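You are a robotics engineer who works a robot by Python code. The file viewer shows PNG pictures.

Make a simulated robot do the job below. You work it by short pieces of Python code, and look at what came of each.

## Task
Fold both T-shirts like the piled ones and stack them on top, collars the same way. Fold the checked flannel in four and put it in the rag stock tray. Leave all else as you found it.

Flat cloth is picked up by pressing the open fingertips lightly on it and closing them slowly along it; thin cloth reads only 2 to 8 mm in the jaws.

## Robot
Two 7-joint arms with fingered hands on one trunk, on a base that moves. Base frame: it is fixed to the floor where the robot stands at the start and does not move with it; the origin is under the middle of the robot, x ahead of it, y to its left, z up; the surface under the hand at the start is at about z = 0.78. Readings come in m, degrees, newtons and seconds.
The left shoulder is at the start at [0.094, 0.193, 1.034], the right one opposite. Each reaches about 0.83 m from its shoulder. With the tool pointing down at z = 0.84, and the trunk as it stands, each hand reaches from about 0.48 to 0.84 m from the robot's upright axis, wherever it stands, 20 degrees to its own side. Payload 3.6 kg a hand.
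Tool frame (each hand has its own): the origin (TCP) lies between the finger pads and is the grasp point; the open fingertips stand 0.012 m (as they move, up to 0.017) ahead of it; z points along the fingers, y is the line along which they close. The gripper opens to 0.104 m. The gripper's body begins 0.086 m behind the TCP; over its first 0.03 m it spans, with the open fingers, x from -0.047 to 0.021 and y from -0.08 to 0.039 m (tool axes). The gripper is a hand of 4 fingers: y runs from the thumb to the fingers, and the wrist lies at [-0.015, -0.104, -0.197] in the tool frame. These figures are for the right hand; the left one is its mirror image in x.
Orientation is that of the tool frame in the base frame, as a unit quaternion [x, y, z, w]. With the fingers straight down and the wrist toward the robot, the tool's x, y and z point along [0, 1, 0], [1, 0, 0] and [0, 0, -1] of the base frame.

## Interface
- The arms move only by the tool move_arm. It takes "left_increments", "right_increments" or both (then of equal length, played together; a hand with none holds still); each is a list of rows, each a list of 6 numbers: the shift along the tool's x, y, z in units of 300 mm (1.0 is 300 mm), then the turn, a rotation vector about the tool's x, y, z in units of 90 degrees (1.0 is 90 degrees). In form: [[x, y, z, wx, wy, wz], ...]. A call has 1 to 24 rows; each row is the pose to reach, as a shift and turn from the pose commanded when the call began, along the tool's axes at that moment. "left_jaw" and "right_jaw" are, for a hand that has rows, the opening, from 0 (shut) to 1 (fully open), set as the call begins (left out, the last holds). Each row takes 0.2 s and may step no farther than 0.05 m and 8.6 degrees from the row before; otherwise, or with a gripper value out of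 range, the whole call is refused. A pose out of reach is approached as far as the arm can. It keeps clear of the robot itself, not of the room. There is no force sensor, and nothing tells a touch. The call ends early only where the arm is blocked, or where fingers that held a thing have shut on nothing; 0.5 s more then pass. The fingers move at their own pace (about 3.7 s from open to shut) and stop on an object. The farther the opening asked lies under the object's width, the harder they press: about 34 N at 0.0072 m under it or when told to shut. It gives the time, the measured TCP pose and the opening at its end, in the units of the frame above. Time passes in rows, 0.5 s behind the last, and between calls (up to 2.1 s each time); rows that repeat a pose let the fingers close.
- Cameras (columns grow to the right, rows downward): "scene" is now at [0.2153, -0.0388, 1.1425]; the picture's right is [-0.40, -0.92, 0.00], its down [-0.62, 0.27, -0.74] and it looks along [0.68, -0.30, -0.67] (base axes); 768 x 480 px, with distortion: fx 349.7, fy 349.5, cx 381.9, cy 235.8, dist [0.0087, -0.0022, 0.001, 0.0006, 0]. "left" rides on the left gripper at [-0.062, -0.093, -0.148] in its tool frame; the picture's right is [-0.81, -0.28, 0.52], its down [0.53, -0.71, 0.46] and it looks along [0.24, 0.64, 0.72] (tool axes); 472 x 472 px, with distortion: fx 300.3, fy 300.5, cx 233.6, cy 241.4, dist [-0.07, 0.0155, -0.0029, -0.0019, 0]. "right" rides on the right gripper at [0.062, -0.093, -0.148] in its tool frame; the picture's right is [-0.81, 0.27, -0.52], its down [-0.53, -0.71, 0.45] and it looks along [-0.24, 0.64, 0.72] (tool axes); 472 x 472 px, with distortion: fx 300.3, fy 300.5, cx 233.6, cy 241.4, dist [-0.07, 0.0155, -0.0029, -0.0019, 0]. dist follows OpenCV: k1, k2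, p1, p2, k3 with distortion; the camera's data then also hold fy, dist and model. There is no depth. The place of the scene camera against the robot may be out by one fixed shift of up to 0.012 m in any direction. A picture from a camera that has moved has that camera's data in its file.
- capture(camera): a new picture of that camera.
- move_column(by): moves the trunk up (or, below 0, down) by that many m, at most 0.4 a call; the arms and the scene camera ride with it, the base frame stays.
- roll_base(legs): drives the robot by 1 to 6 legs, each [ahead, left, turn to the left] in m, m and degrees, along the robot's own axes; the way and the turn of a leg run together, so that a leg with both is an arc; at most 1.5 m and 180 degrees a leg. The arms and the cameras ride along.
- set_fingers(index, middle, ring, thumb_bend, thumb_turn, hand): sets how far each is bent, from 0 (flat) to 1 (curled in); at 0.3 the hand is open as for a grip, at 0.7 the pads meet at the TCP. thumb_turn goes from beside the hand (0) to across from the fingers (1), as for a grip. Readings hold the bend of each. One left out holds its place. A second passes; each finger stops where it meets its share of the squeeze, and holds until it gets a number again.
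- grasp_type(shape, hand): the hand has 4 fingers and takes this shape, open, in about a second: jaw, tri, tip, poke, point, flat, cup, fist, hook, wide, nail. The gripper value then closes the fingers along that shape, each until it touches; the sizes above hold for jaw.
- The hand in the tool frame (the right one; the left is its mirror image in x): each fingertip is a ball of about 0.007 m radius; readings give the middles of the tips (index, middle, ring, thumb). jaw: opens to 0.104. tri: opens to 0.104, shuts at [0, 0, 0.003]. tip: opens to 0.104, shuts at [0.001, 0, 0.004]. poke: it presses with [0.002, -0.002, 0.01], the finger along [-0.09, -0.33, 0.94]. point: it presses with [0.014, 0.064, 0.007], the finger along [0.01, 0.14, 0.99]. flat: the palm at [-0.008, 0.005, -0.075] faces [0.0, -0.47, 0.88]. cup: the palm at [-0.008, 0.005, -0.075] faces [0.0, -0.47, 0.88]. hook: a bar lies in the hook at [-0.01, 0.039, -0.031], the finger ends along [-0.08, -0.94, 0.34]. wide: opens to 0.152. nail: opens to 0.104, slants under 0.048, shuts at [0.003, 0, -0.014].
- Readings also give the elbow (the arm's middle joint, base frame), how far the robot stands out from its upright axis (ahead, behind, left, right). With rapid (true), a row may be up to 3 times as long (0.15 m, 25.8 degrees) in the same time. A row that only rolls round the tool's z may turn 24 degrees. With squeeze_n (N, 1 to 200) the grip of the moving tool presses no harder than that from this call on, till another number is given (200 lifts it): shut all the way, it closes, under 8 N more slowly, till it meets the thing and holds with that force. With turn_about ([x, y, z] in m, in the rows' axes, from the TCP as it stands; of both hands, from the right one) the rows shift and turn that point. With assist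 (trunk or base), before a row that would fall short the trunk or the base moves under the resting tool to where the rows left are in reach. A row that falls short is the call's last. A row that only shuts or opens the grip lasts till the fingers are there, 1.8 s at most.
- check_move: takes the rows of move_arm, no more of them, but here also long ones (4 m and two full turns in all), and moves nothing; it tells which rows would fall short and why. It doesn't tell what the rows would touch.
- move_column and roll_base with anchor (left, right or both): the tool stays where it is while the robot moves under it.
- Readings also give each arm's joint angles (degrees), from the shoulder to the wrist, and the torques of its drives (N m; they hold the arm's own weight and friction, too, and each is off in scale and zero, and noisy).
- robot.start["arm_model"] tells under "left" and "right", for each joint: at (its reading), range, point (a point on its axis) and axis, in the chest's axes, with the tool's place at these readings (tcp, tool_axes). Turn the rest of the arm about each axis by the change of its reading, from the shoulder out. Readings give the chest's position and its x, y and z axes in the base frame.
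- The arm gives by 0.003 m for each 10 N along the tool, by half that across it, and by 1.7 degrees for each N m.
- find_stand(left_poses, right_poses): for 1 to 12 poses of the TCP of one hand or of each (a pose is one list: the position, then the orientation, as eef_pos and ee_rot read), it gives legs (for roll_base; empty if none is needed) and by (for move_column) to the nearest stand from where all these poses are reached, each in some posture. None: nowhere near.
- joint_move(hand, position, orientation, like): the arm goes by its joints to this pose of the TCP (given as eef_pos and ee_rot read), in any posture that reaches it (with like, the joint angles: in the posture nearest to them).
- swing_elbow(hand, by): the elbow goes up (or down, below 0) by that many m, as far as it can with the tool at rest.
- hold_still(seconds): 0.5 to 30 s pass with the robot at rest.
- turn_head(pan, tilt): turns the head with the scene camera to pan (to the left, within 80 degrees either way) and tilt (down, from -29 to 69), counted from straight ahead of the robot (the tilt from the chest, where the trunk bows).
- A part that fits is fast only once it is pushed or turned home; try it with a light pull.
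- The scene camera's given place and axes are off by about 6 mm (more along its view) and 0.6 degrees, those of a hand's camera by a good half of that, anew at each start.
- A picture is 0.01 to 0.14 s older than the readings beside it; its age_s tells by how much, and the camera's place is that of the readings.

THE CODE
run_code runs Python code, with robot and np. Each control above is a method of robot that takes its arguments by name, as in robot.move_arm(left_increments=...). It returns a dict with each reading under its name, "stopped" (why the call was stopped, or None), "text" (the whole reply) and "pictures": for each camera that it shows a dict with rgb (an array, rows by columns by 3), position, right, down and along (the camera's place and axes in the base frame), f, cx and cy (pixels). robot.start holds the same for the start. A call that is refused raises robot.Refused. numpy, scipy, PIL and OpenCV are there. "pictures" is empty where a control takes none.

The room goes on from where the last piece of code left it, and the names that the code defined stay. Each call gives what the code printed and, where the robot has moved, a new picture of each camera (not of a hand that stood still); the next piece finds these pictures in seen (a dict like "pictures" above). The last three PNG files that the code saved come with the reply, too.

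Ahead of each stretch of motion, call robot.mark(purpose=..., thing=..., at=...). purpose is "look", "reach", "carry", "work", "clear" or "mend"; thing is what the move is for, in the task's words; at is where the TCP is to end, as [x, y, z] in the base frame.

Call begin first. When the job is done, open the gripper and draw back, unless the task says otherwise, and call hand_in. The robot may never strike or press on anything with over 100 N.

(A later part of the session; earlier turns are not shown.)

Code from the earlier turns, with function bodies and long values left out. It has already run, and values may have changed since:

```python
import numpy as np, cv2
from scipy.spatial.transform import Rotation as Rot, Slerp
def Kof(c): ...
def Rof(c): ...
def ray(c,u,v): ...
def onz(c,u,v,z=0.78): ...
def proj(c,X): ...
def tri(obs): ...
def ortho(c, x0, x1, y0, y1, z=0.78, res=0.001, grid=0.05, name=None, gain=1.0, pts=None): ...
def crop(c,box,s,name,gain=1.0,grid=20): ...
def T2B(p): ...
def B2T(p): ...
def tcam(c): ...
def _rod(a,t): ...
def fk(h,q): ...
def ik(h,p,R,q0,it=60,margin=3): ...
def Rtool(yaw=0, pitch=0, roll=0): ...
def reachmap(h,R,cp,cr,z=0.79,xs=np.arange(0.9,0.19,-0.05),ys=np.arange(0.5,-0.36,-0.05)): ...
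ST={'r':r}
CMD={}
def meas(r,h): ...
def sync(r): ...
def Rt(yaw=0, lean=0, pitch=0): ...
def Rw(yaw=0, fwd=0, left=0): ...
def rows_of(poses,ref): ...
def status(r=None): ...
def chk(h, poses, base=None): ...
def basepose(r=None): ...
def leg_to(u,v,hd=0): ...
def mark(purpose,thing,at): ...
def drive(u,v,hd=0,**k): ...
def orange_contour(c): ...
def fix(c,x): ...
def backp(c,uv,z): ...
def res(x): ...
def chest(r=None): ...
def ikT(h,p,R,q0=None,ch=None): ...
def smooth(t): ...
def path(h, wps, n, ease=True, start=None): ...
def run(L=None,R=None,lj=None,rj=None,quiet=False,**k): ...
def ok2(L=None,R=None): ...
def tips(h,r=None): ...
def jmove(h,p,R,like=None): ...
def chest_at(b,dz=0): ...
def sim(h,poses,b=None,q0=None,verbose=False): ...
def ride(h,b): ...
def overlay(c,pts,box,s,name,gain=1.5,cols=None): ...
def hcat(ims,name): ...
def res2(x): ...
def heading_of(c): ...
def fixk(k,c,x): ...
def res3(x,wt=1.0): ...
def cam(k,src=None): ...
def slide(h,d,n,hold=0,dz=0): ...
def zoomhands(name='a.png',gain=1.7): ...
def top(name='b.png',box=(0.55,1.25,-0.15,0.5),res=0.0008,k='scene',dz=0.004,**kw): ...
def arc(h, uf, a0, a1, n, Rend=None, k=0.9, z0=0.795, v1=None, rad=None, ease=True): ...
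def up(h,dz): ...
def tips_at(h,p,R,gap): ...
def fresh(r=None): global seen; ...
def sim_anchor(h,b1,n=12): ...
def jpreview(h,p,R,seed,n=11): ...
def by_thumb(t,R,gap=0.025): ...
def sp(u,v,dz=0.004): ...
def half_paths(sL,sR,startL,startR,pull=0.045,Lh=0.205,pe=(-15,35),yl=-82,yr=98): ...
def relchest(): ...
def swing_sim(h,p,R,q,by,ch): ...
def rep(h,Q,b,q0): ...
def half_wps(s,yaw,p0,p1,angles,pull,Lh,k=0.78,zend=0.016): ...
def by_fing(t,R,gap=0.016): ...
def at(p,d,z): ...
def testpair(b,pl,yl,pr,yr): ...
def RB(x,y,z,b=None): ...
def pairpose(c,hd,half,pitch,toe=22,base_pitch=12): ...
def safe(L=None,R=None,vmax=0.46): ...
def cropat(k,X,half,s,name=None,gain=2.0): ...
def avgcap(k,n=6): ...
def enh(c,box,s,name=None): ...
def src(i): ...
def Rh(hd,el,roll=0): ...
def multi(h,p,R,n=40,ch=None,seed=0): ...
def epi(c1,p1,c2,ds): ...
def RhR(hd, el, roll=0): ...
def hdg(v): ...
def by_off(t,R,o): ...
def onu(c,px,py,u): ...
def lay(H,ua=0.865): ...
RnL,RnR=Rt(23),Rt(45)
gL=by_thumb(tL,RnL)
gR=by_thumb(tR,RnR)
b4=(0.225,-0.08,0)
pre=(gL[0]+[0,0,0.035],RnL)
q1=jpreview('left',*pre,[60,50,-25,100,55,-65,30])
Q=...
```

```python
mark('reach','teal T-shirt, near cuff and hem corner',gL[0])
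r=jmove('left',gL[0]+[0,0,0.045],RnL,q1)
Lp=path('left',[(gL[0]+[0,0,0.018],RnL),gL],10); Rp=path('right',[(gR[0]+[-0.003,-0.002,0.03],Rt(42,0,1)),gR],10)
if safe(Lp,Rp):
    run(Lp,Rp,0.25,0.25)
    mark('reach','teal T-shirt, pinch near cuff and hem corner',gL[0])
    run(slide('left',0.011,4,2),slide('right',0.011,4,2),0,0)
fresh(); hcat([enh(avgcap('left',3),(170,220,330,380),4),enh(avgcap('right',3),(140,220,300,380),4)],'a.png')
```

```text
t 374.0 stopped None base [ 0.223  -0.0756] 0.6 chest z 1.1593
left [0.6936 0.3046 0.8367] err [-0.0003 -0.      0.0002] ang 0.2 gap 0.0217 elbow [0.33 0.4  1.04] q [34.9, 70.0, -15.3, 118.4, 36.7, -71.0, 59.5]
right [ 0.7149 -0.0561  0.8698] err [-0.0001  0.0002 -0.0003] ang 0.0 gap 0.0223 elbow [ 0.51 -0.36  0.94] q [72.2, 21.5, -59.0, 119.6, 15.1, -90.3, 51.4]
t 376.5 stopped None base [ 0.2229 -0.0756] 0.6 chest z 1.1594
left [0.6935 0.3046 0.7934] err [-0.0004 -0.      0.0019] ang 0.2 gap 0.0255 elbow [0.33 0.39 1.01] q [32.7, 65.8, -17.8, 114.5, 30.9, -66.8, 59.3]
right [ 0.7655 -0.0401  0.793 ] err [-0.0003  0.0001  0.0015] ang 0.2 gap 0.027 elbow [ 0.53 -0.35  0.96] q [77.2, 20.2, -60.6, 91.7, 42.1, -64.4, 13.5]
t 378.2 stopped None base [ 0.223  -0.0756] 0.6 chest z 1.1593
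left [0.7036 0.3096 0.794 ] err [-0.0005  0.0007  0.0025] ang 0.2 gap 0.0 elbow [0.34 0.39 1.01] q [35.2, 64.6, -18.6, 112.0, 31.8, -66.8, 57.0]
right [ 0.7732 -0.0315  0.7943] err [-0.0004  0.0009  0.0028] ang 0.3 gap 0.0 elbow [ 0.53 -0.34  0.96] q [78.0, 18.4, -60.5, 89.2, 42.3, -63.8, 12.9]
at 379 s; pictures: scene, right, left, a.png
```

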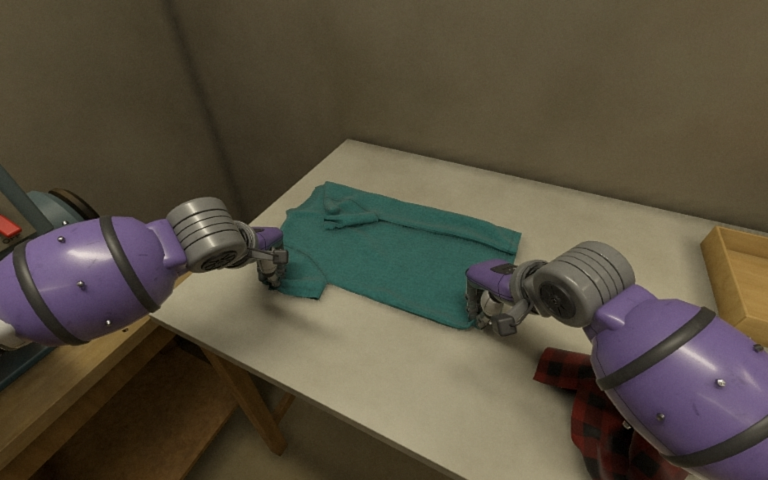

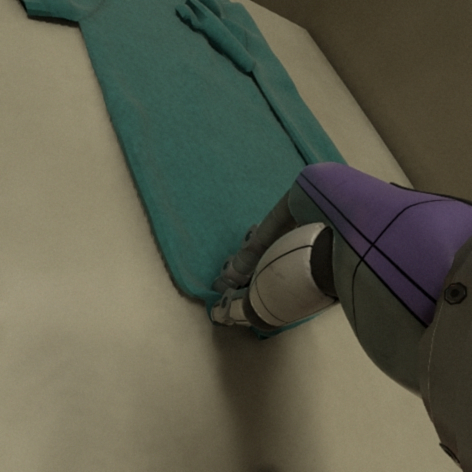

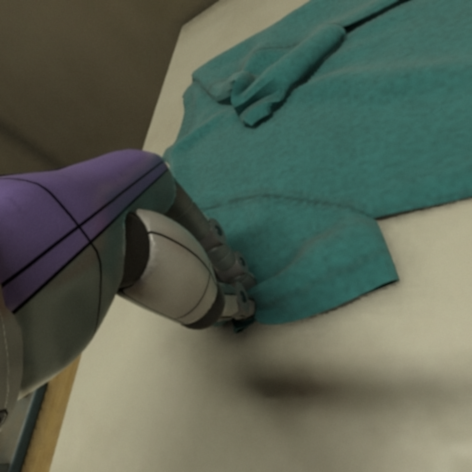

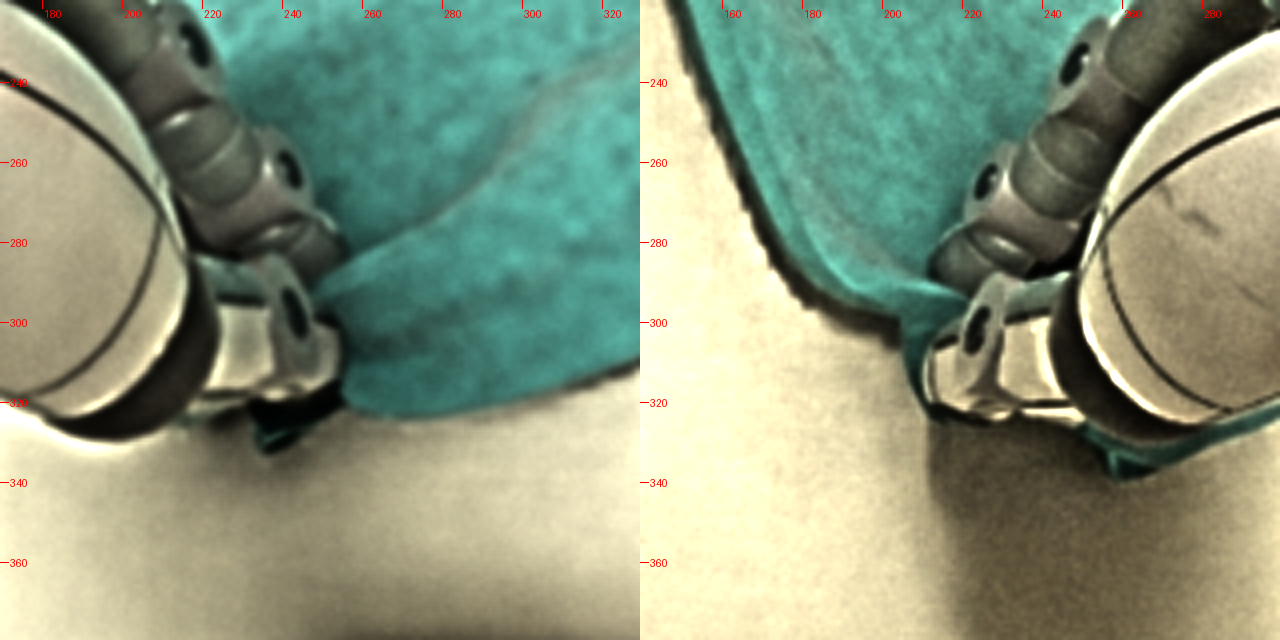

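```python
pL,pR=CMD['left'][0].copy(),CMD['right'][0].copy()
Lp=path('left',[(pL+[-0.02,-0.009,0.009],Rt(24)),(pL+[-0.098,-0.044,0.010],Rt(28))],12); Rp=path('right',[(pR+[-0.01,-0.006,0.009],Rt(46)),(pR+[-0.052,-0.032,0.010],Rt(50))],12)
rep('left',Lp,None,None); rep('right',Rp,None,None)
mark('work','teal T-shirt, draw it nearer',Lp[-1][0])
if safe(Lp,Rp): run(Lp,Rp)
fresh(); top('a.png',box=(0.55,1.05,-0.15,0.45),res=0.0006,dz=0.006)
```

```text
l err 0.000 elbow maxv [0.29 0.41 1.06] minz [0.33 0.39 1.01] q4 112..134 q6 -73..-66 q2 64..74 end [ 10.  74.  -9. 135.  22. -73.  82.]
r err 0.000 elbow maxv [ 0.53 -0.35  0.96] minz [ 0.51 -0.39  0.96] q4 89..104 q6 -66..-63 q2 18..27 end [ 74.  28. -60. 104.  45. -66.  12.]
t 381.5 stopped None base [ 0.223  -0.0756] 0.6 chest z 1.1593
left [0.6055 0.2646 0.8011] err [-0.0006 -0.0003 -0.0004] ang 0.3 gap 0.0 elbow [0.29 0.41 1.06] q [9.6, 75.0, -8.7, 135.2, 21.8, -72.9, 82.5]
right [ 0.7217 -0.0647  0.8014] err [ 0.0001 -0.0002 -0.0001] ang 0.2 gap 0.0 elbow [ 0.51 -0.4   0.96] q [74.8, 28.3, -61.0, 104.3, 45.0, -65.7, 13.2]
at 382 s; pictures: scene, right, left, a.png
```

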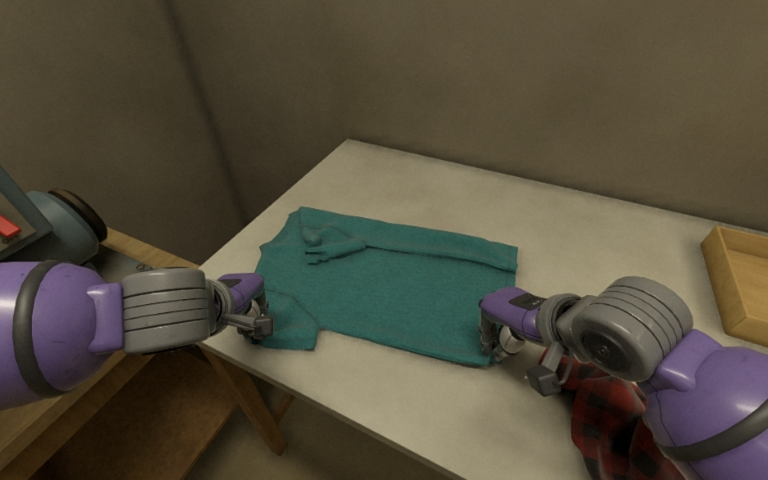

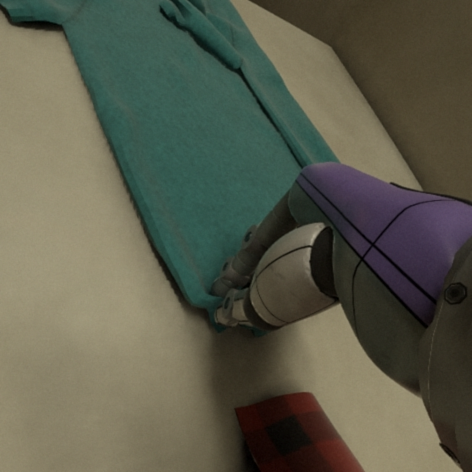

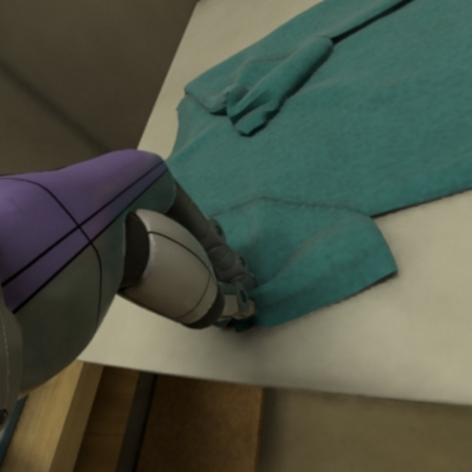

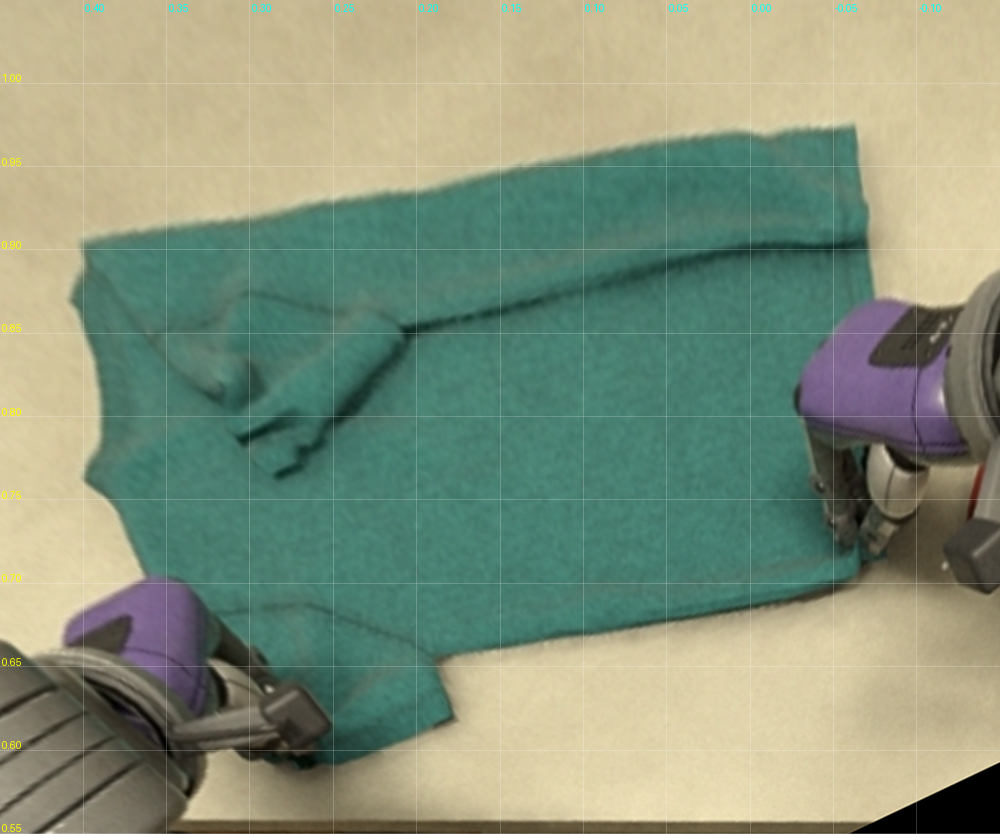

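```python
nn=np.array([0.989,0.150,0]); ax=np.array([-0.150,0.989,0])
pL,pR=CMD['left'][0].copy(),CMD['right'][0].copy()
def al(p,d,z): q=p+nn*d; return [q[0],q[1],z]
def Rwn(yaw,fwd): return Rot.from_euler('z',9,degrees=True).as_matrix()@Rw(yaw-9,fwd)
Lp=path('left',[(al(pL,0.025,0.835),Rwn(28,-2)),(al(pL,0.07,0.872),Rwn(24,-6)),(al(pL,0.125,0.886),Rwn(18,-11)),(al(pL,0.183,0.868),Rwn(12,-16)),(al(pL,0.222,0.838),Rwn(8,-19)),(al(pL,0.237,0.816),Rwn(6,-20))],20)
Rp=path('right',[(al(pR,0.02,0.814),Rwn(50,-6)),(al(pR,0.055,0.828),Rwn(50,-16)),(al(pR,0.09,0.823),Rwn(50,-25)),(al(pR,0.106,0.810),Rwn(50,-28))],20)
rep('left',Lp,None,None); rep('right',Rp,None,None)
mark('work','teal T-shirt, fold the near side in',Lp[-1][0])
if safe(Lp,Rp): run(Lp,Rp)
fresh(); top('a.png',box=(0.6,1.05,-0.15,0.45),res=0.0006,dz=0.008)
```

```text
l err 0.000 elbow maxv [0.3  0.41 1.06] minz [0.45 0.35 1.01] q4 53..135 q6 -90..-73 q2 37..75 end [ 85.  37. -34.  54.  48. -80.   6.]
r err 0.003 elbow maxv [ 0.59 -0.19  1.08] minz [ 0.51 -0.39  0.96] q4 11..103 q6 -78..-65 q2 -9..27 end [103. -10. -56.  11.  74. -76. -30.]
right ik err [0.    0.    0.    0.    0.    0.    0.    0.    0.    0.    0.    0.    0.    0.    0.    0.    0.    0.    0.    0.003]
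t 386.0 stopped None base [ 0.2229 -0.0755] 0.6 chest z 1.1593
left [0.8397 0.2998 0.8163] err [-0.0008 -0.0006  0.0003] ang 0.4 gap 0.0 elbow [0.52 0.29 1.02] q [83.8, 37.4, -32.9, 54.7, 47.3, -80.1, 6.2]
right [ 0.8239 -0.0487  0.811 ] err [-0.0025 -0.0001  0.001 ] ang 0.4 gap 0.0 elbow [ 0.59 -0.19  1.08] q [103.5, -10.0, -54.3, 10.5, 72.8, -76.0, -30.1]
at 386 s; pictures: scene, right, left, a.png
```

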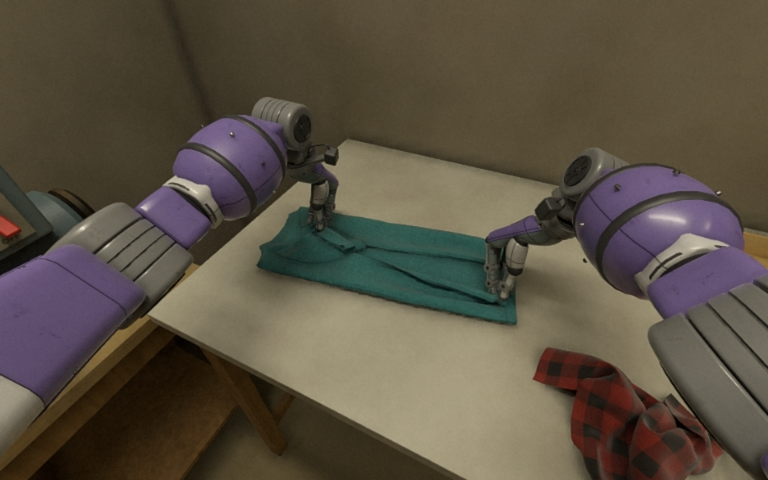

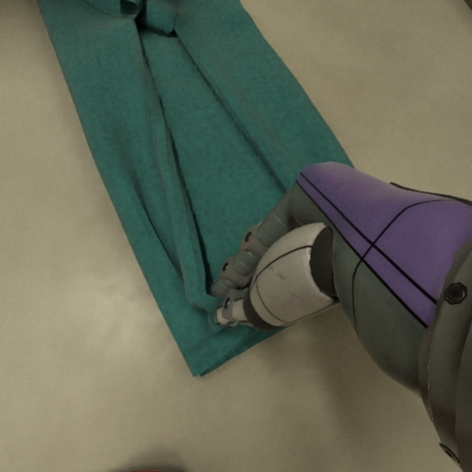

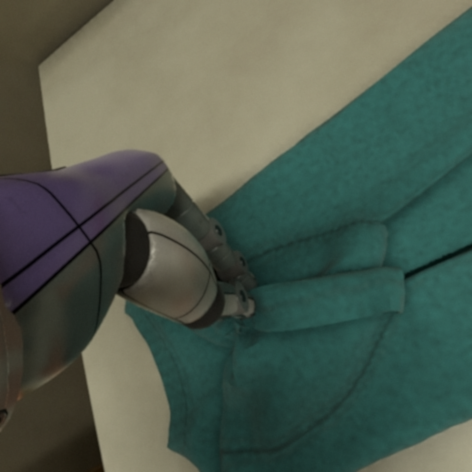

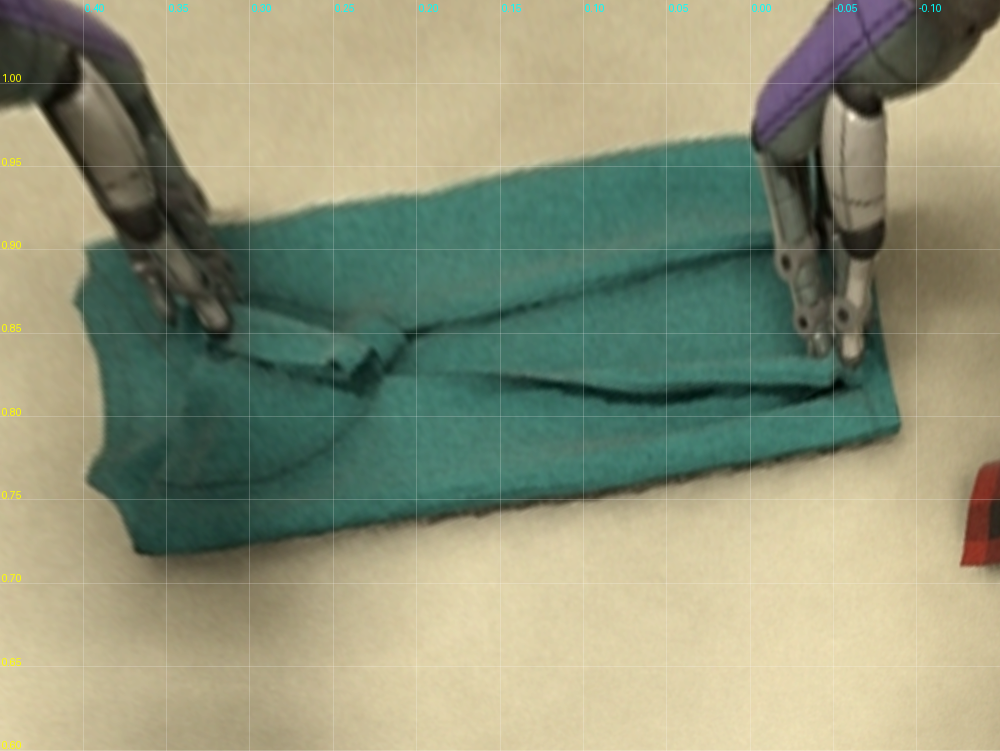

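```python
g=0.018
pL,pR=CMD['left'][0].copy(),CMD['right'][0].copy()
Lp=path('left',[(al(pL,0.006,0.816),Rwn(6,-17)),by_thumb(al(pL,0.010,0.808),Rwn(2,-5),g),by_thumb(al(pL+[0,-0.008,0],0.036,0.804),Rwn(-3,4),g),by_thumb(al(pL+[0,-0.012,0],0.052,0.806),Rwn(-5,6),g),(al(pL+[0,-0.012,0],0.06,0.865),Rwn(-10,6))],14)
Rp=path('right',[(al(pR,0.004,0.811),Rwn(48,-23)),by_thumb(al(pR+[0,-0.003,0],0.008,0.803),Rwn(42,-10),g),by_thumb(al(pR+[0,-0.008,0],0.025,0.797),Rwn(36,2),g),by_thumb(al(pR+[0,-0.01,0],0.045,0.797),Rwn(34,8),g),(al(pR,0.05,0.86),Rwn(34,6))],14)
rep('left',Lp,None,None); rep('right',Rp,None,None)
mark('clear','teal T-shirt, let go of the near side',Lp[-1][0])
if safe(Lp,Rp): run(Lp,Rp,0.16,0.16)
fresh(); top('a.png',box=(0.6,1.05,-0.15,0.45),res=0.0006,dz=0.008)
```

```text
l err 0.000 elbow maxv [0.49 0.31 1.01] minz [0.49 0.3  0.99] q4 54..64 q6 -79..-52 q2 37..41 end [ 78.  42. -28.  65.  54. -59. -10.]
r err 0.070 elbow maxv [ 0.59 -0.17  1.11] minz [ 0.58 -0.17  1.07] q4 5..5 q6 -73..-40 q2 -15..-12 end [108. -15. -51.   5.  60. -51. -22.]
right ik err [0.001 0.007 0.014 0.021 0.028 0.036 0.046 0.054 0.059 0.059 0.06  0.063 0.067 0.07 ]
t 389.7 stopped None base [ 0.223  -0.0756] 0.6 chest z 1.1591
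left [0.8989 0.2977 0.8653] err [-0.0009  0.0002  0.0003] ang 0.3 gap 0.018 elbow [0.49 0.31 1.01] q [78.0, 41.8, -27.3, 65.4, 53.4, -59.9, -9.7]
right [ 0.8733 -0.0415  0.8615] err [-0.0026 -0.0004  0.0015] ang 0.4 gap 0.0157 elbow [ 0.58 -0.33  1.02] q [92.1, 15.1, -64.4, 75.2, 43.0, -58.9, 20.6]
at 390 s; pictures: scene, right, left, a.png
```

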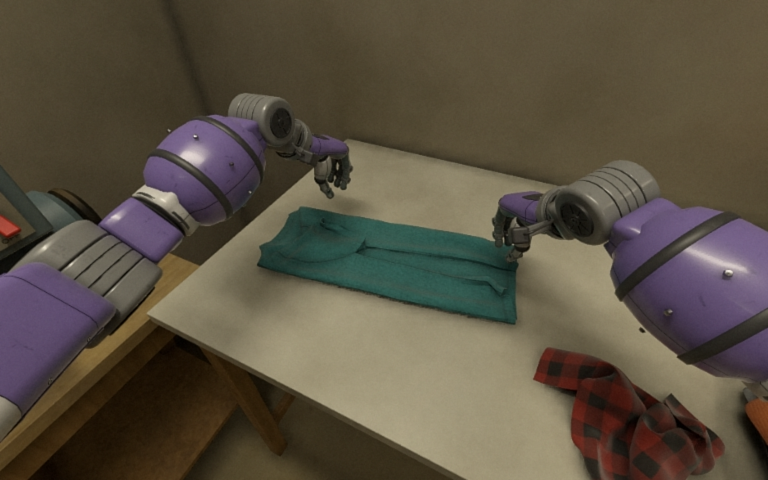

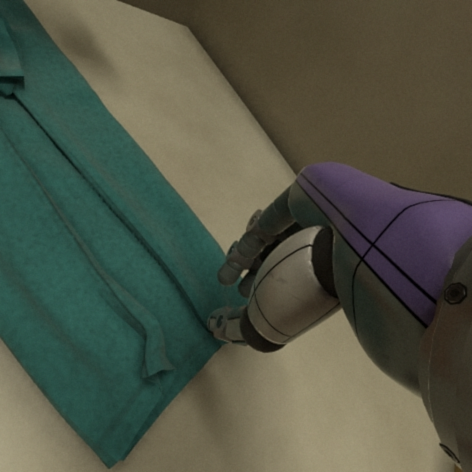

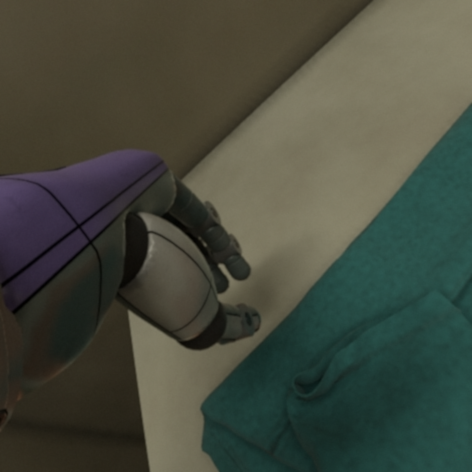

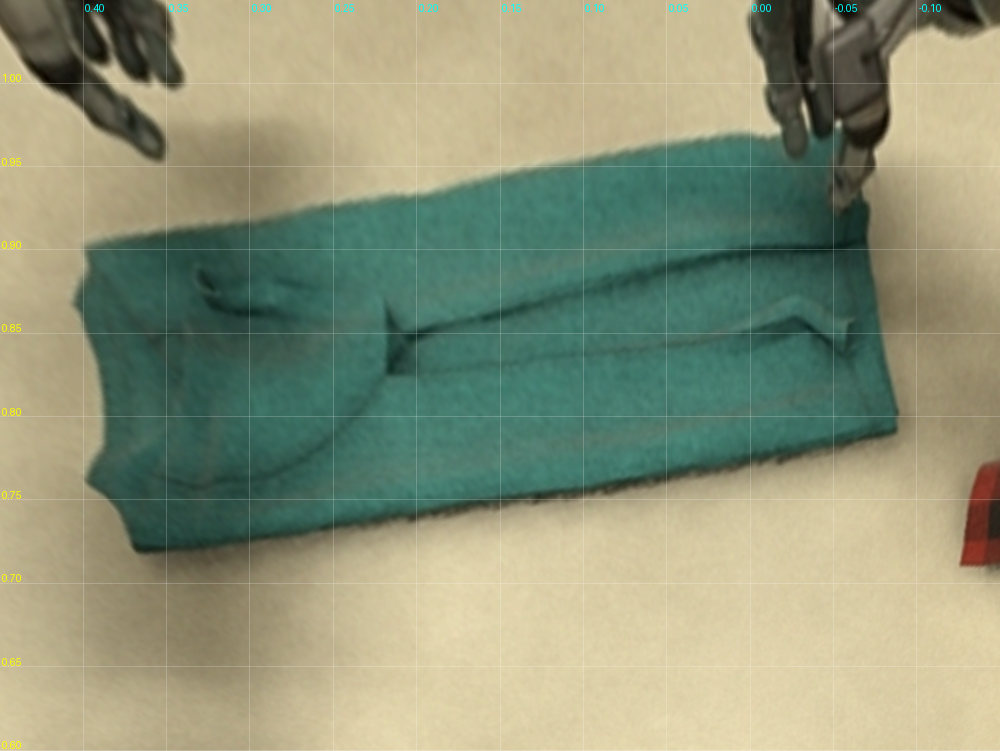

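```python
def NA(n_,a_,z): q=nn*n_+ax*a_; return np.array([q[0],q[1],z])
sL=NA(0.926,0.2415,0.793); sR=NA(0.793,0.240,0.793); print(sL,sR)
def half2(s,yaw,p0,p1,angles,Lh=0.193,k=0.78,zend=0.016):
    return half_wps(s,yaw,p0,p1,angles,0.0,Lh,k,zend)
for b in ((0.38,-0.02,15),(0.39,0.0,15),(0.39,0.01,20),(0.39,0.03,15),(0.40,0.03,10)):
  for yl,yr in ((-81,99),(-70,95)):
    print(b,yl,yr)
    ch=chest_at(b)
    for h,s,y,p0,p1 in (('left',sL,yl,4,-15),('right',sR,yr,-4,35)):
        st=ride(h,b); q0=ST['r'][h+'_joint angles']
        if h=='right': q0=swing_sim(h,*st,q0,0.03,ch)
        Q=path(h,[(s+[0,0,0.04],Rt(y,0,p0)),(s,Rt(y,0,p0))],14,start=st); Q+=path(h,half2(s,y,p0,p1,(0,30,60,90,120,150,178)),26,start=Q[-1])
        print('   ',end=''); rep(h,Q,b,q0)
```

```text
[0.8796 0.3777 0.793 ] [0.7483 0.3563 0.793 ]
(0.38, -0.02, 15) -81 99
   l err 0.000 elbow maxv [0.53 0.43 1.  ] minz [0.53 0.43 1.  ] q4 32..73 q6 -100..-60 q2 -8..43 end [ 93.  -8. -60.  49.  65. -81. -48.]
   r err 0.000 elbow maxv [ 0.73 -0.01  1.03] minz [ 0.65 -0.42  1.  ] q4 56..120 q6 -58..-44 q2 -14..63 end [ 53.  60. -47. 104. 133. -47. -89.]
(0.38, -0.02, 15) -70 95
   l err 0.000 elbow maxv [0.52 0.43 1.  ] minz [0.52 0.43 1.  ] q4 47..78 q6 -95..-60 q2 -6..44 end [ 92.  -6. -60.  55.  61. -79. -35.]
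   r err 0.000 elbow maxv [ 0.73 -0.02  1.03] minz [ 0.65 -0.43  1.  ] q4 58..123 q6 -59..-38 q2 -14..65 end [ 52.  62. -48. 107. 134. -41. -89.]
(0.39, 0.0, 15) -81 99
   l err 0.000 elbow maxv [0.53 0.45 1.  ] minz [0.53 0.45 1.  ] q4 46..77 q6 -99..-60 q2 -9..44 end [ 93.  -9. -61.  52.  65. -81. -45.]
   r err 0.000 elbow maxv [ 0.76 -0.02  1.02] minz [ 0.66 -0.41  1.02] q4 66..123 q6 -60..-42 q2 -9..67 end [ 52.  65. -49. 106. 139. -47. -94.]
(0.39, 0.0, 15) -70 95
   l err 0.000 elbow maxv [0.52 0.45 1.  ] minz [0.57 0.42 0.99] q4 56..83 q6 -94..-60 q2 -7..45 end [ 92.  -7. -62.  57.  61. -79. -31.]
   r err 0.000 elbow maxv [ 0.76 -0.02  1.02] minz [ 0.65 -0.42  1.02] q4 67..126 q6 -60..-36 q2 -9..70 end [ 51.  67. -50. 108. 141. -41. -94.]
(0.39, 0.01, 20) -81 99
   l err 0.000 elbow maxv [0.51 0.47 1.  ] minz [0.51 0.46 0.99] q4 39..76 q6 -98..-60 q2 -19..42 end [ 96. -20. -63.  39.  66. -78. -50.]
   r err 0.000 elbow maxv [ 0.78 -0.02  1.02] minz [ 0.78 -0.02  1.02] q4 75..127 q6 -60..-37 q2 0..78 end [  50.   75.  -54.  108.  154.  -43. -107.]
(0.39, 0.01, 20) -70 95
   l err 0.000 elbow maxv [0.51 0.47 1.  ] minz [0.51 0.46 0.99] q4 45..79 q6 -94..-60 q2 -17..42 end [ 94. -17. -64.  46.  62. -76. -36.]
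   r err 0.000 elbow maxv [ 0.78 -0.02  1.02] minz [ 0.78 -0.02  1.02] q4 77..130 q6 -61..-31 q2 0..81 end [  50.   77.  -56.  110.  159.  -37. -111.]
(0.39, 0.03, 15) -81 99
   l err 0.000 elbow maxv [0.53 0.48 1.  ] minz [0.53 0.47 0.99] q4 46..80 q6 -97..-60 q2 -13..44 end [ 94. -14. -63.  47.  65. -79. -44.]
   r err 0.000 elbow maxv [ 0.77 -0.02  1.02] minz [ 0.77 -0.02  1.02] q4 75..125 q6 -60..-43 q2 -3..73 end [  52.   69.  -52.  104.  146.  -49. -101.]
(0.39, 0.03, 15) -70 95
   l err 0.000 elbow maxv [0.52 0.48 0.99] minz [0.57 0.45 0.98] q4 52..85 q6 -93..-60 q2 -11..44 end [ 93. -12. -63.  52.  61. -77. -31.]
   r err 0.000 elbow maxv [ 0.77 -0.02  1.02] minz [ 0.77 -0.02  1.02] q4 77..127 q6 -61..-37 q2 -3..75 end [  51.   72.  -53.  107.  149.  -43. -102.]
(0.4, 0.03, 10) -81 99
   l err 0.000 elbow maxv [0.55 0.48 1.  ] minz [0.59 0.45 0.99] q4 60..87 q6 -97..-60 q2 -4..49 end [ 91.  -4. -62.  61.  63. -81. -37.]
   r err 0.000 elbow maxv [ 0.76 -0.02  1.02] minz [ 0.64 -0.4   1.01] q4 71..123 q6 -61..-47 q2 -10..65 end [ 55.  63. -51. 104. 137. -52. -93.]
(0.4, 0.03, 10) -70 95
   l err 0.000 elbow maxv [0.54 0.48 0.99] minz [0.57 0.46 0.98] q4 64..93 q6 -93..-60 q2 -2..50 end [ 90.  -3. -62.  65.  59. -80. -24.]
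   r err 0.000 elbow maxv [ 0.76 -0.02  1.02] minz [ 0.63 -0.4   1.02] q4 73..126 q6 -62..-41 q2 -9..67 end [ 53.  65. -51. 107. 139. -46. -94.]
at 390 s; pictures: none, as the robot has not moved
```

```python
b5=(0.38,-0.02,15)
mark('reach','teal T-shirt, shoulders',sL+[0,0,0.037])
r=drive(*b5)
print(ST['r']['right_elbow'])
Lp=path('left',[(sL+[0.01,0.02,0.075],Rt(-52)),(sL+[0,0,0.037],Rt(-78,0,4))],16)
Rp=path('right',[([0.83,0.27,0.875],Rt(85)),(sR+[0,0,0.037],Rt(99,0,-4))],16)
rep('left',Lp,None,None); q=rep('right',Rp,None,None)
rep('right',path('right',half2(sR,99,-4,35,(0,30,60,90,120,150,178)),26,start=Rp[-1]),None,q)
```

```text
t 391.5 stopped None base [ 0.3802 -0.0234] 14.3 chest z 1.1591
left [0.9442 0.5086 0.8646] err [0. 0. 0.] ang 0.0 gap 0.0177 elbow [0.55 0.42 1.01] q [78.0, 41.8, -27.3, 65.4, 53.4, -59.9, -9.8]
right [1.0029 0.1739 0.8608] err [0. 0. 0.] ang 0.0 gap 0.0157 elbow [ 0.79 -0.17  1.02] q [92.1, 15.1, -64.4, 75.2, 43.0, -58.9, 20.5]
[0.741, -0.315, 1.018]
l err 0.000 elbow maxv [0.53 0.43 1.01] minz [0.53 0.43 1.01] q4 45..71 q6 -95..-60 q2 32..44 end [ 87.  33. -35.  46.  87. -96. -91.]
r err 0.000 elbow maxv [ 0.73 -0.02  1.03] minz [ 0.79 -0.18  1.02] q4 60..84 q6 -65..-59 q2 -15..15 end [ 93. -16. -76.  60.  65. -63. -15.]
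r err 0.000 elbow maxv [ 0.72 -0.02  1.02] minz [ 0.64 -0.41  0.97] q4 57..120 q6 -65..-51 q2 -16..57 end [ 45.  54. -34. 104. 123. -54. -82.]
at 391 s; pictures: scene, right, left
```

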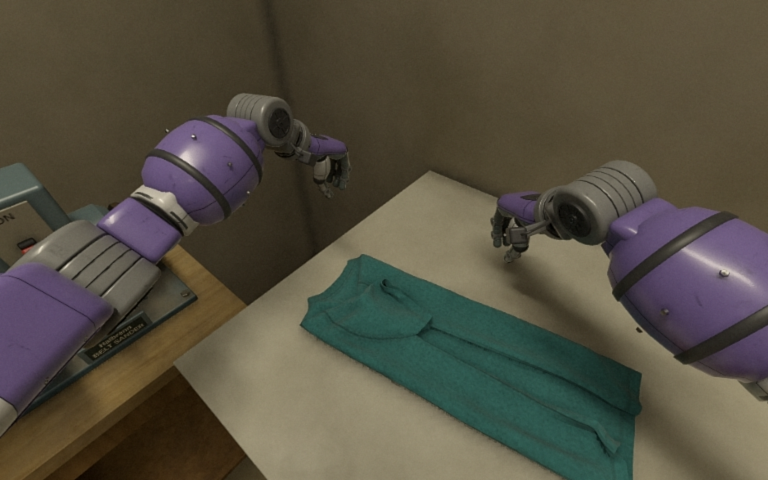

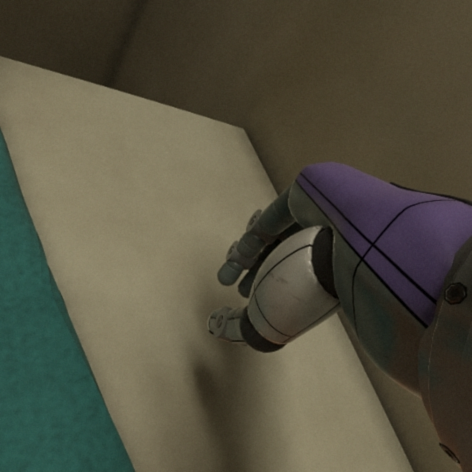

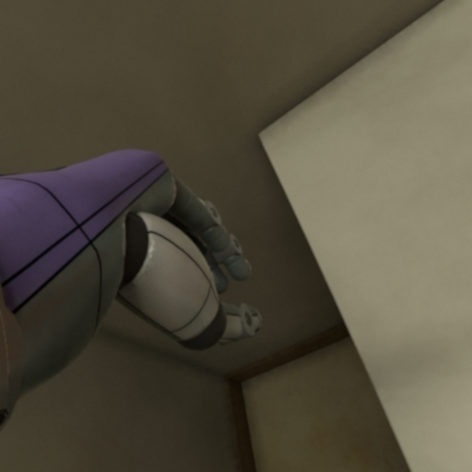

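```python
fresh(); T=np.r_[tips_at('left',sL,Rt(-78),0.025),tips_at('right',sR,Rt(99),0.025)]
a=top(None,(0.68,0.95,0.24,0.45),0.0004,'scene',dz=0.008,pts=T)
if safe(Lp,Rp): run(Lp,Rp,0.25,0.25)
fresh(); hcat([a]+[top(None,(0.68,0.95,0.24,0.45),0.0004,k,dz=0.008,pts=T) for k in ('left','right')],'a.png')
```

```text
t 395.0 stopped None base [ 0.3806 -0.0232] 14.3 chest z 1.1592
left [0.8798 0.378  0.8311] err [0.0002 0.0002 0.0011] ang 0.2 gap 0.0258 elbow [0.6  0.39 1.02] q [86.6, 32.7, -33.9, 46.0, 86.6, -95.8, -91.2]
right [0.748  0.3559 0.8302] err [-0.0003 -0.0004  0.0002] ang 0.1 gap 0.0249 elbow [ 0.75 -0.02  1.06] q [101.3, -14.3, -87.8, 60.5, 77.6, -54.6, -11.7]
at 395 s; pictures: scene, right, left, a.png
```

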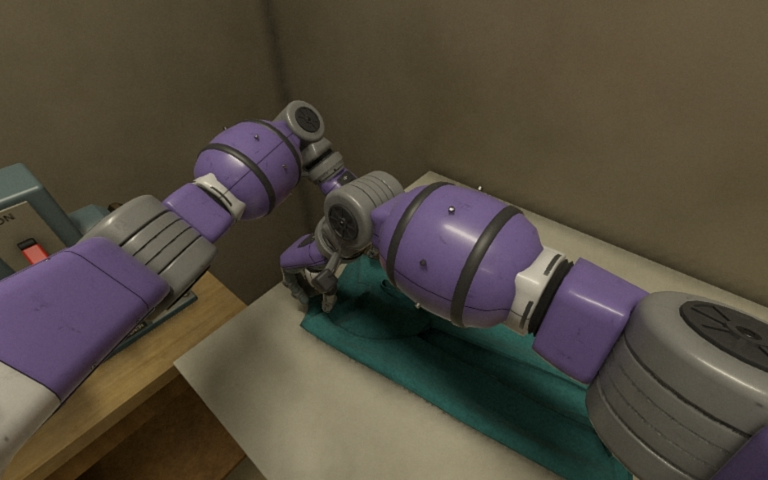

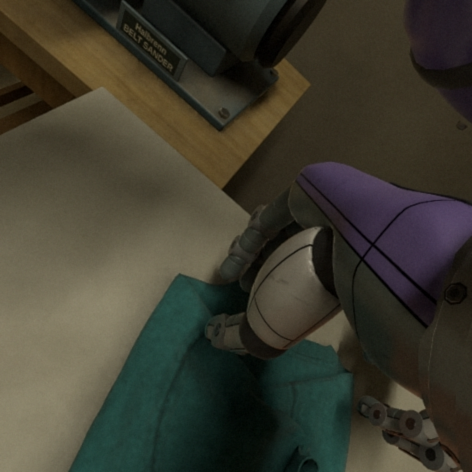

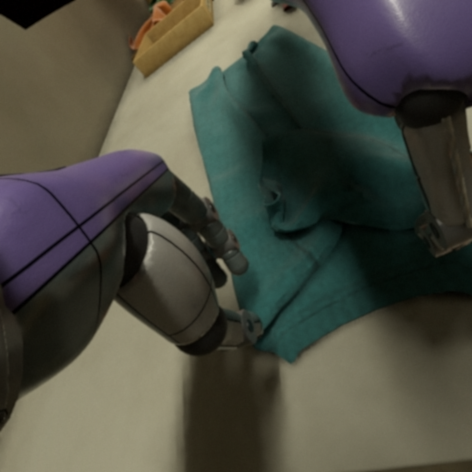

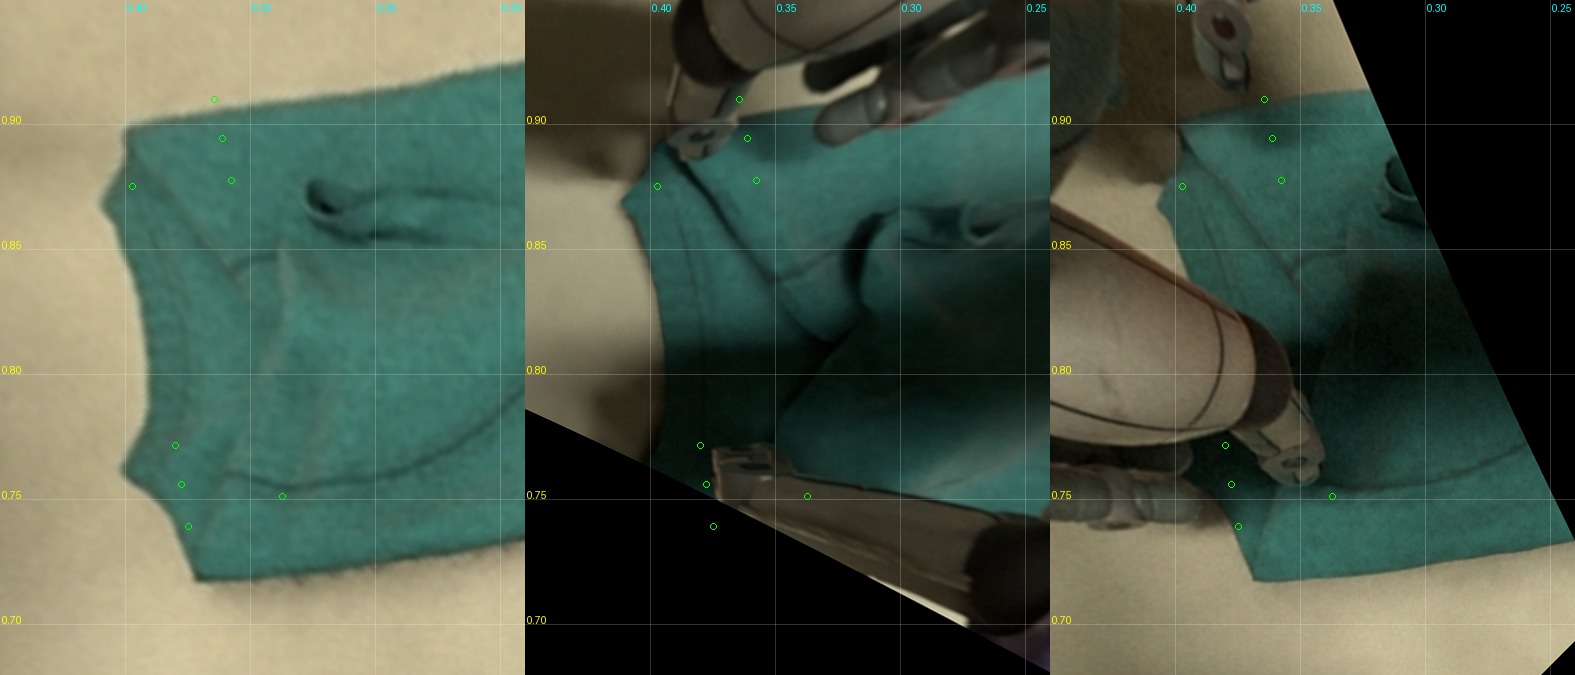

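```python
mark('reach','teal T-shirt, shoulders',sL)
run(path('left',[(sL+[-0.001,0.001,0],Rt(-78,0,4))],5),path('right',[(sR+[-0.001,0.001,0],Rt(99,0,-4))],5))
run(slide('left',0.011,4,2),slide('right',-0.011,4,2),0,0,quiet=True)
s0L=CMD['left'][0].copy(); s0R=CMD['right'][0].copy(); print(s0L@ax,s0R@ax)
WL=half2(s0L,-78,4,-15,(20,45,70),Lh=0.192); WR=half2(s0R,99,-4,35,(20,45,70),Lh=0.192)
Lp=path('left',WL,15); Rp=path('right',WR,15)
mark('work','teal T-shirt, fold in half',Lp[-1][0])
if safe(Lp,Rp): run(Lp,Rp)
```

```text
t 396.4 stopped None base [ 0.3806 -0.0232] 14.3 chest z 1.1593
left [0.8785 0.379  0.7949] err [-0.0001  0.0003  0.0019] ang 0.4 gap 0.0261 elbow [0.6  0.38 1.01] q [85.6, 30.6, -34.2, 39.7, 85.2, -93.0, -96.7]
right [0.7469 0.3572 0.7945] err [-0.0004 -0.0001  0.0015] ang 0.2 gap 0.0252 elbow [ 0.74 -0.01  1.04] q [97.2, -15.7, -88.9, 56.0, 76.2, -51.6, -15.0]
0.23183140671818267 0.2303116648647302
t 401.7 stopped None base [ 0.3806 -0.0232] 14.3 chest z 1.1587
left [0.8999 0.243  0.9496] err [ 0.0001 -0.0001  0.0009] ang 0.1 gap 0.0 elbow [0.63 0.37 1.04] q [92.8, 26.9, -37.9, 74.0, 83.2, -99.8, -56.0]
right [0.7681 0.2215 0.9491] err [ 0.0002 -0.      0.0004] ang 0.1 gap 0.0 elbow [ 0.81 -0.2   1.07] q [103.9, 21.0, -76.7, 105.2, 80.8, -52.9, -3.9]
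at 402 s; pictures: scene, right, left
```

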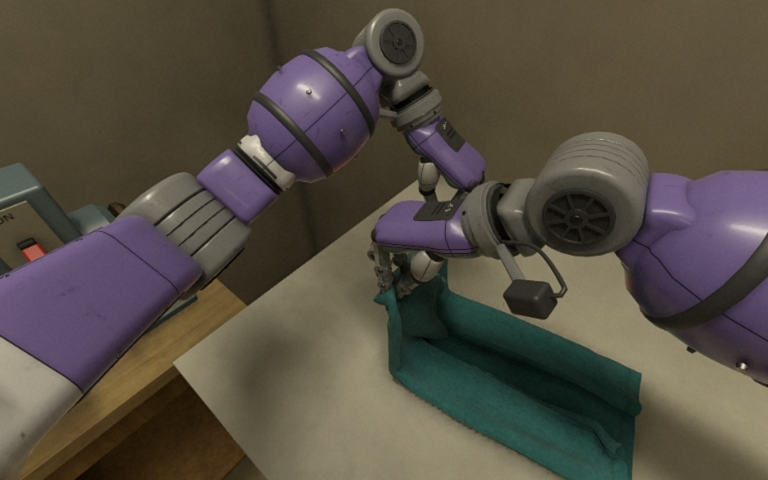

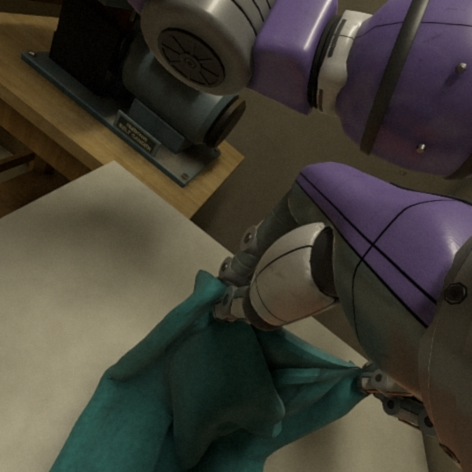

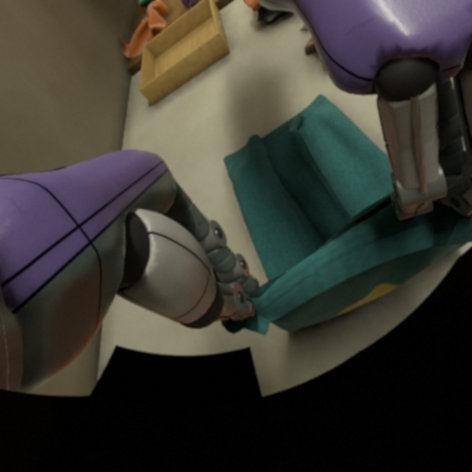

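```python
WL=half2(s0L,-78,4,-15,(95,120,145,165,178),Lh=0.191); WR=half2(s0R,99,-4,35,(95,120,145,165,178),Lh=0.191)
Lp=path('left',WL,19); Rp=path('right',WR,19); print(Lp[-1][0],Rp[-1][0])
rep('left',Lp,None,None); rep('right',Rp,None,None)
mark('work','teal T-shirt, fold in half',Lp[-1][0])
if safe(Lp,Rp): run(Lp,Rp)
fresh(); hcat([top(None,(0.72,1.02,-0.14,0.22),0.0006,k,dz=0.015) for k in ('scene','left','right')],'a.png')
```

```text
[ 0.9382 -0.0097  0.8228] [ 0.8063 -0.0312  0.8228]
l err 0.000 elbow maxv [0.63 0.37 1.04] minz [0.69 0.19 1.02] q4 51..76 q6 -99..-81 q2 -7..26 end [ 93.  -8. -59.  52.  63. -81. -44.]
r err 0.000 elbow maxv [ 0.81 -0.21  1.07] minz [ 0.66 -0.42  1.01] q4 103..120 q6 -52..-42 q2 22..65 end [ 58.  62. -54. 104. 138. -46. -92.]
t 406.1 stopped None base [ 0.3806 -0.0232] 14.3 chest z 1.1593
left [ 0.9376 -0.0099  0.8237] err [-0.0005 -0.0002  0.0009] ang 0.2 gap 0.0 elbow [0.7  0.21 1.06] q [100.7, -4.2, -76.9, 52.1, 80.7, -72.0, -40.6]
right [ 0.8067 -0.0312  0.8235] err [ 0.0004 -0.      0.0007] ang 0.2 gap 0.0 elbow [ 0.66 -0.42  1.01] q [58.2, 62.2, -54.4, 103.9, 137.9, -45.8, -91.9]
at 406 s; pictures: scene, right, left, a.png
```

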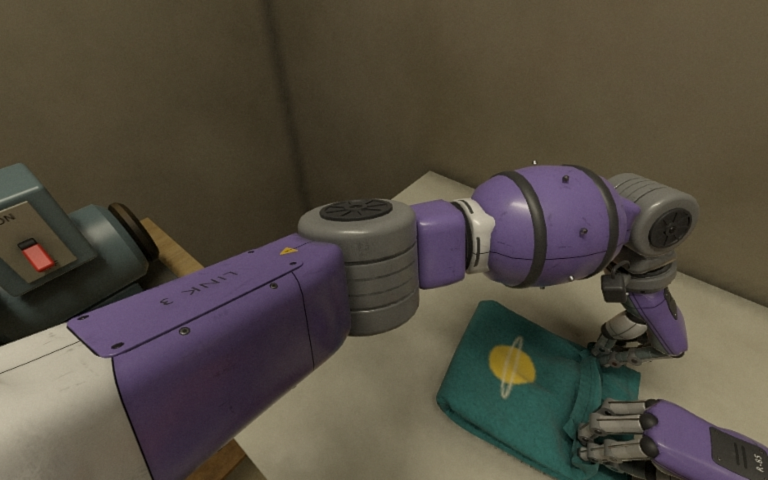

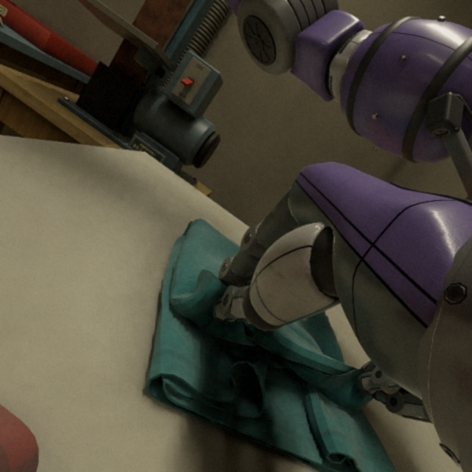

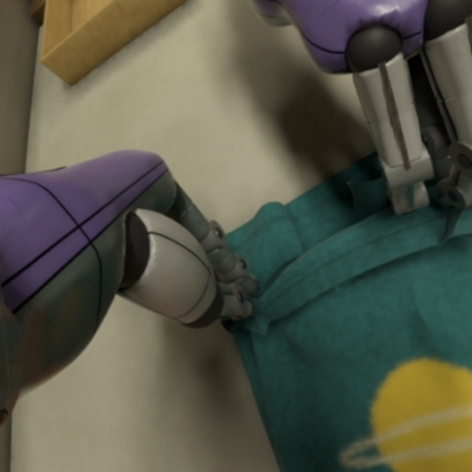

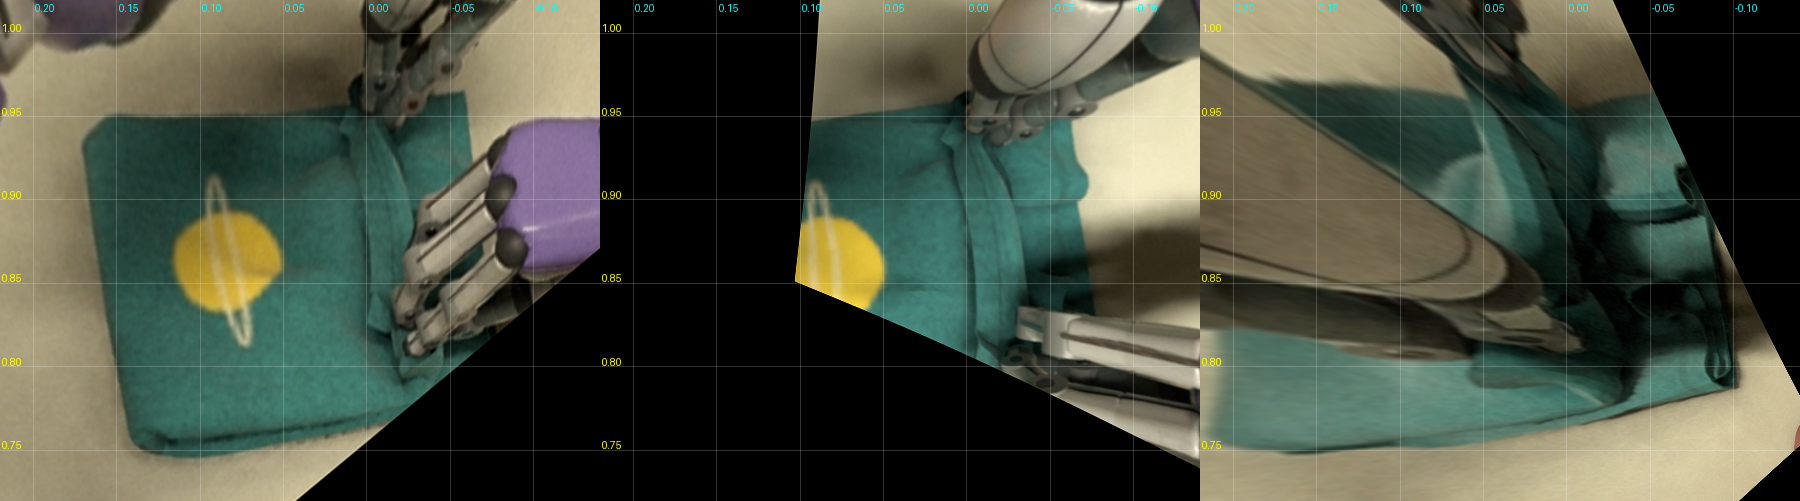

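```python
g=0.018
pL0=CMD['left'][0]-0.003*nn; pR0=CMD['right'][0]-0.003*nn
def at(p,d,z): q=p-ax*d; return [q[0],q[1],z]
Lp=path('left',[(at(pL0,0.005,0.820),Rt(-78,0,-12)),by_thumb(at(pL0,0.005,0.812),Rt(-78,0,0),g),by_thumb(at(pL0,0.03,0.807),Rt(-78,0,8),g),by_thumb(at(pL0,0.052,0.806),Rt(-78,0,8),g),(at(pL0,0.06,0.87),Rt(-75,0,5))],15)
Rp=path('right',[(at(pR0,0.005,0.820),Rt(99,0,30)),by_fing(at(pR0,0.005,0.813),Rt(99,0,12)),by_fing(at(pR0,0.03,0.808),Rt(99,0,0)),by_fing(at(pR0,0.052,0.807),Rt(99,0,-3)),(at(pR0,0.07,0.875),Rt(92,0,0))],15)
rep('left',Lp,None,None); rep('right',Rp,None,None)
mark("clear","teal T-shirt, let go of the shoulders",Lp[-1][0])
if safe(Lp,Rp): r=run(Lp,Rp,0.16,0.16)
fresh(); hcat([top(None,(0.72,1.02,-0.14,0.22),0.0006,k,dz=0.015) for k in ('scene','left','right')],'a.png')
```

```text
l err 0.000 elbow maxv [0.69 0.23 1.02] minz [0.68 0.22 1.01] q4 51..61 q6 -71..-57 q2 -4..0 end [ 97.  -1. -69.  61.  85. -62. -38.]
r err 0.000 elbow maxv [ 0.69 -0.42  1.06] minz [ 0.66 -0.43  1.01] q4 104..122 q6 -55..-42 q2 62..73 end [ 86.  73. -67. 123.  98. -56. -37.]
t 409.6 stopped None base [ 0.3806 -0.0232] 14.3 chest z 1.1588
left [ 0.9437 -0.0693  0.8703] err [-0.0005  0.0002  0.0003] ang 0.1 gap 0.0183 elbow [0.7  0.23 1.06] q [103.0, 0.8, -79.8, 61.4, 95.1, -55.3, -38.0]
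right [ 0.8137 -0.1007  0.8753] err [-0.0001  0.0002  0.0003] ang 0.2 gap 0.0183 elbow [ 0.67 -0.45  1.09] q [85.3, 73.1, -66.5, 122.8, 97.8, -55.7, -36.3]
at 410 s; pictures: scene, right, left, a.png
```

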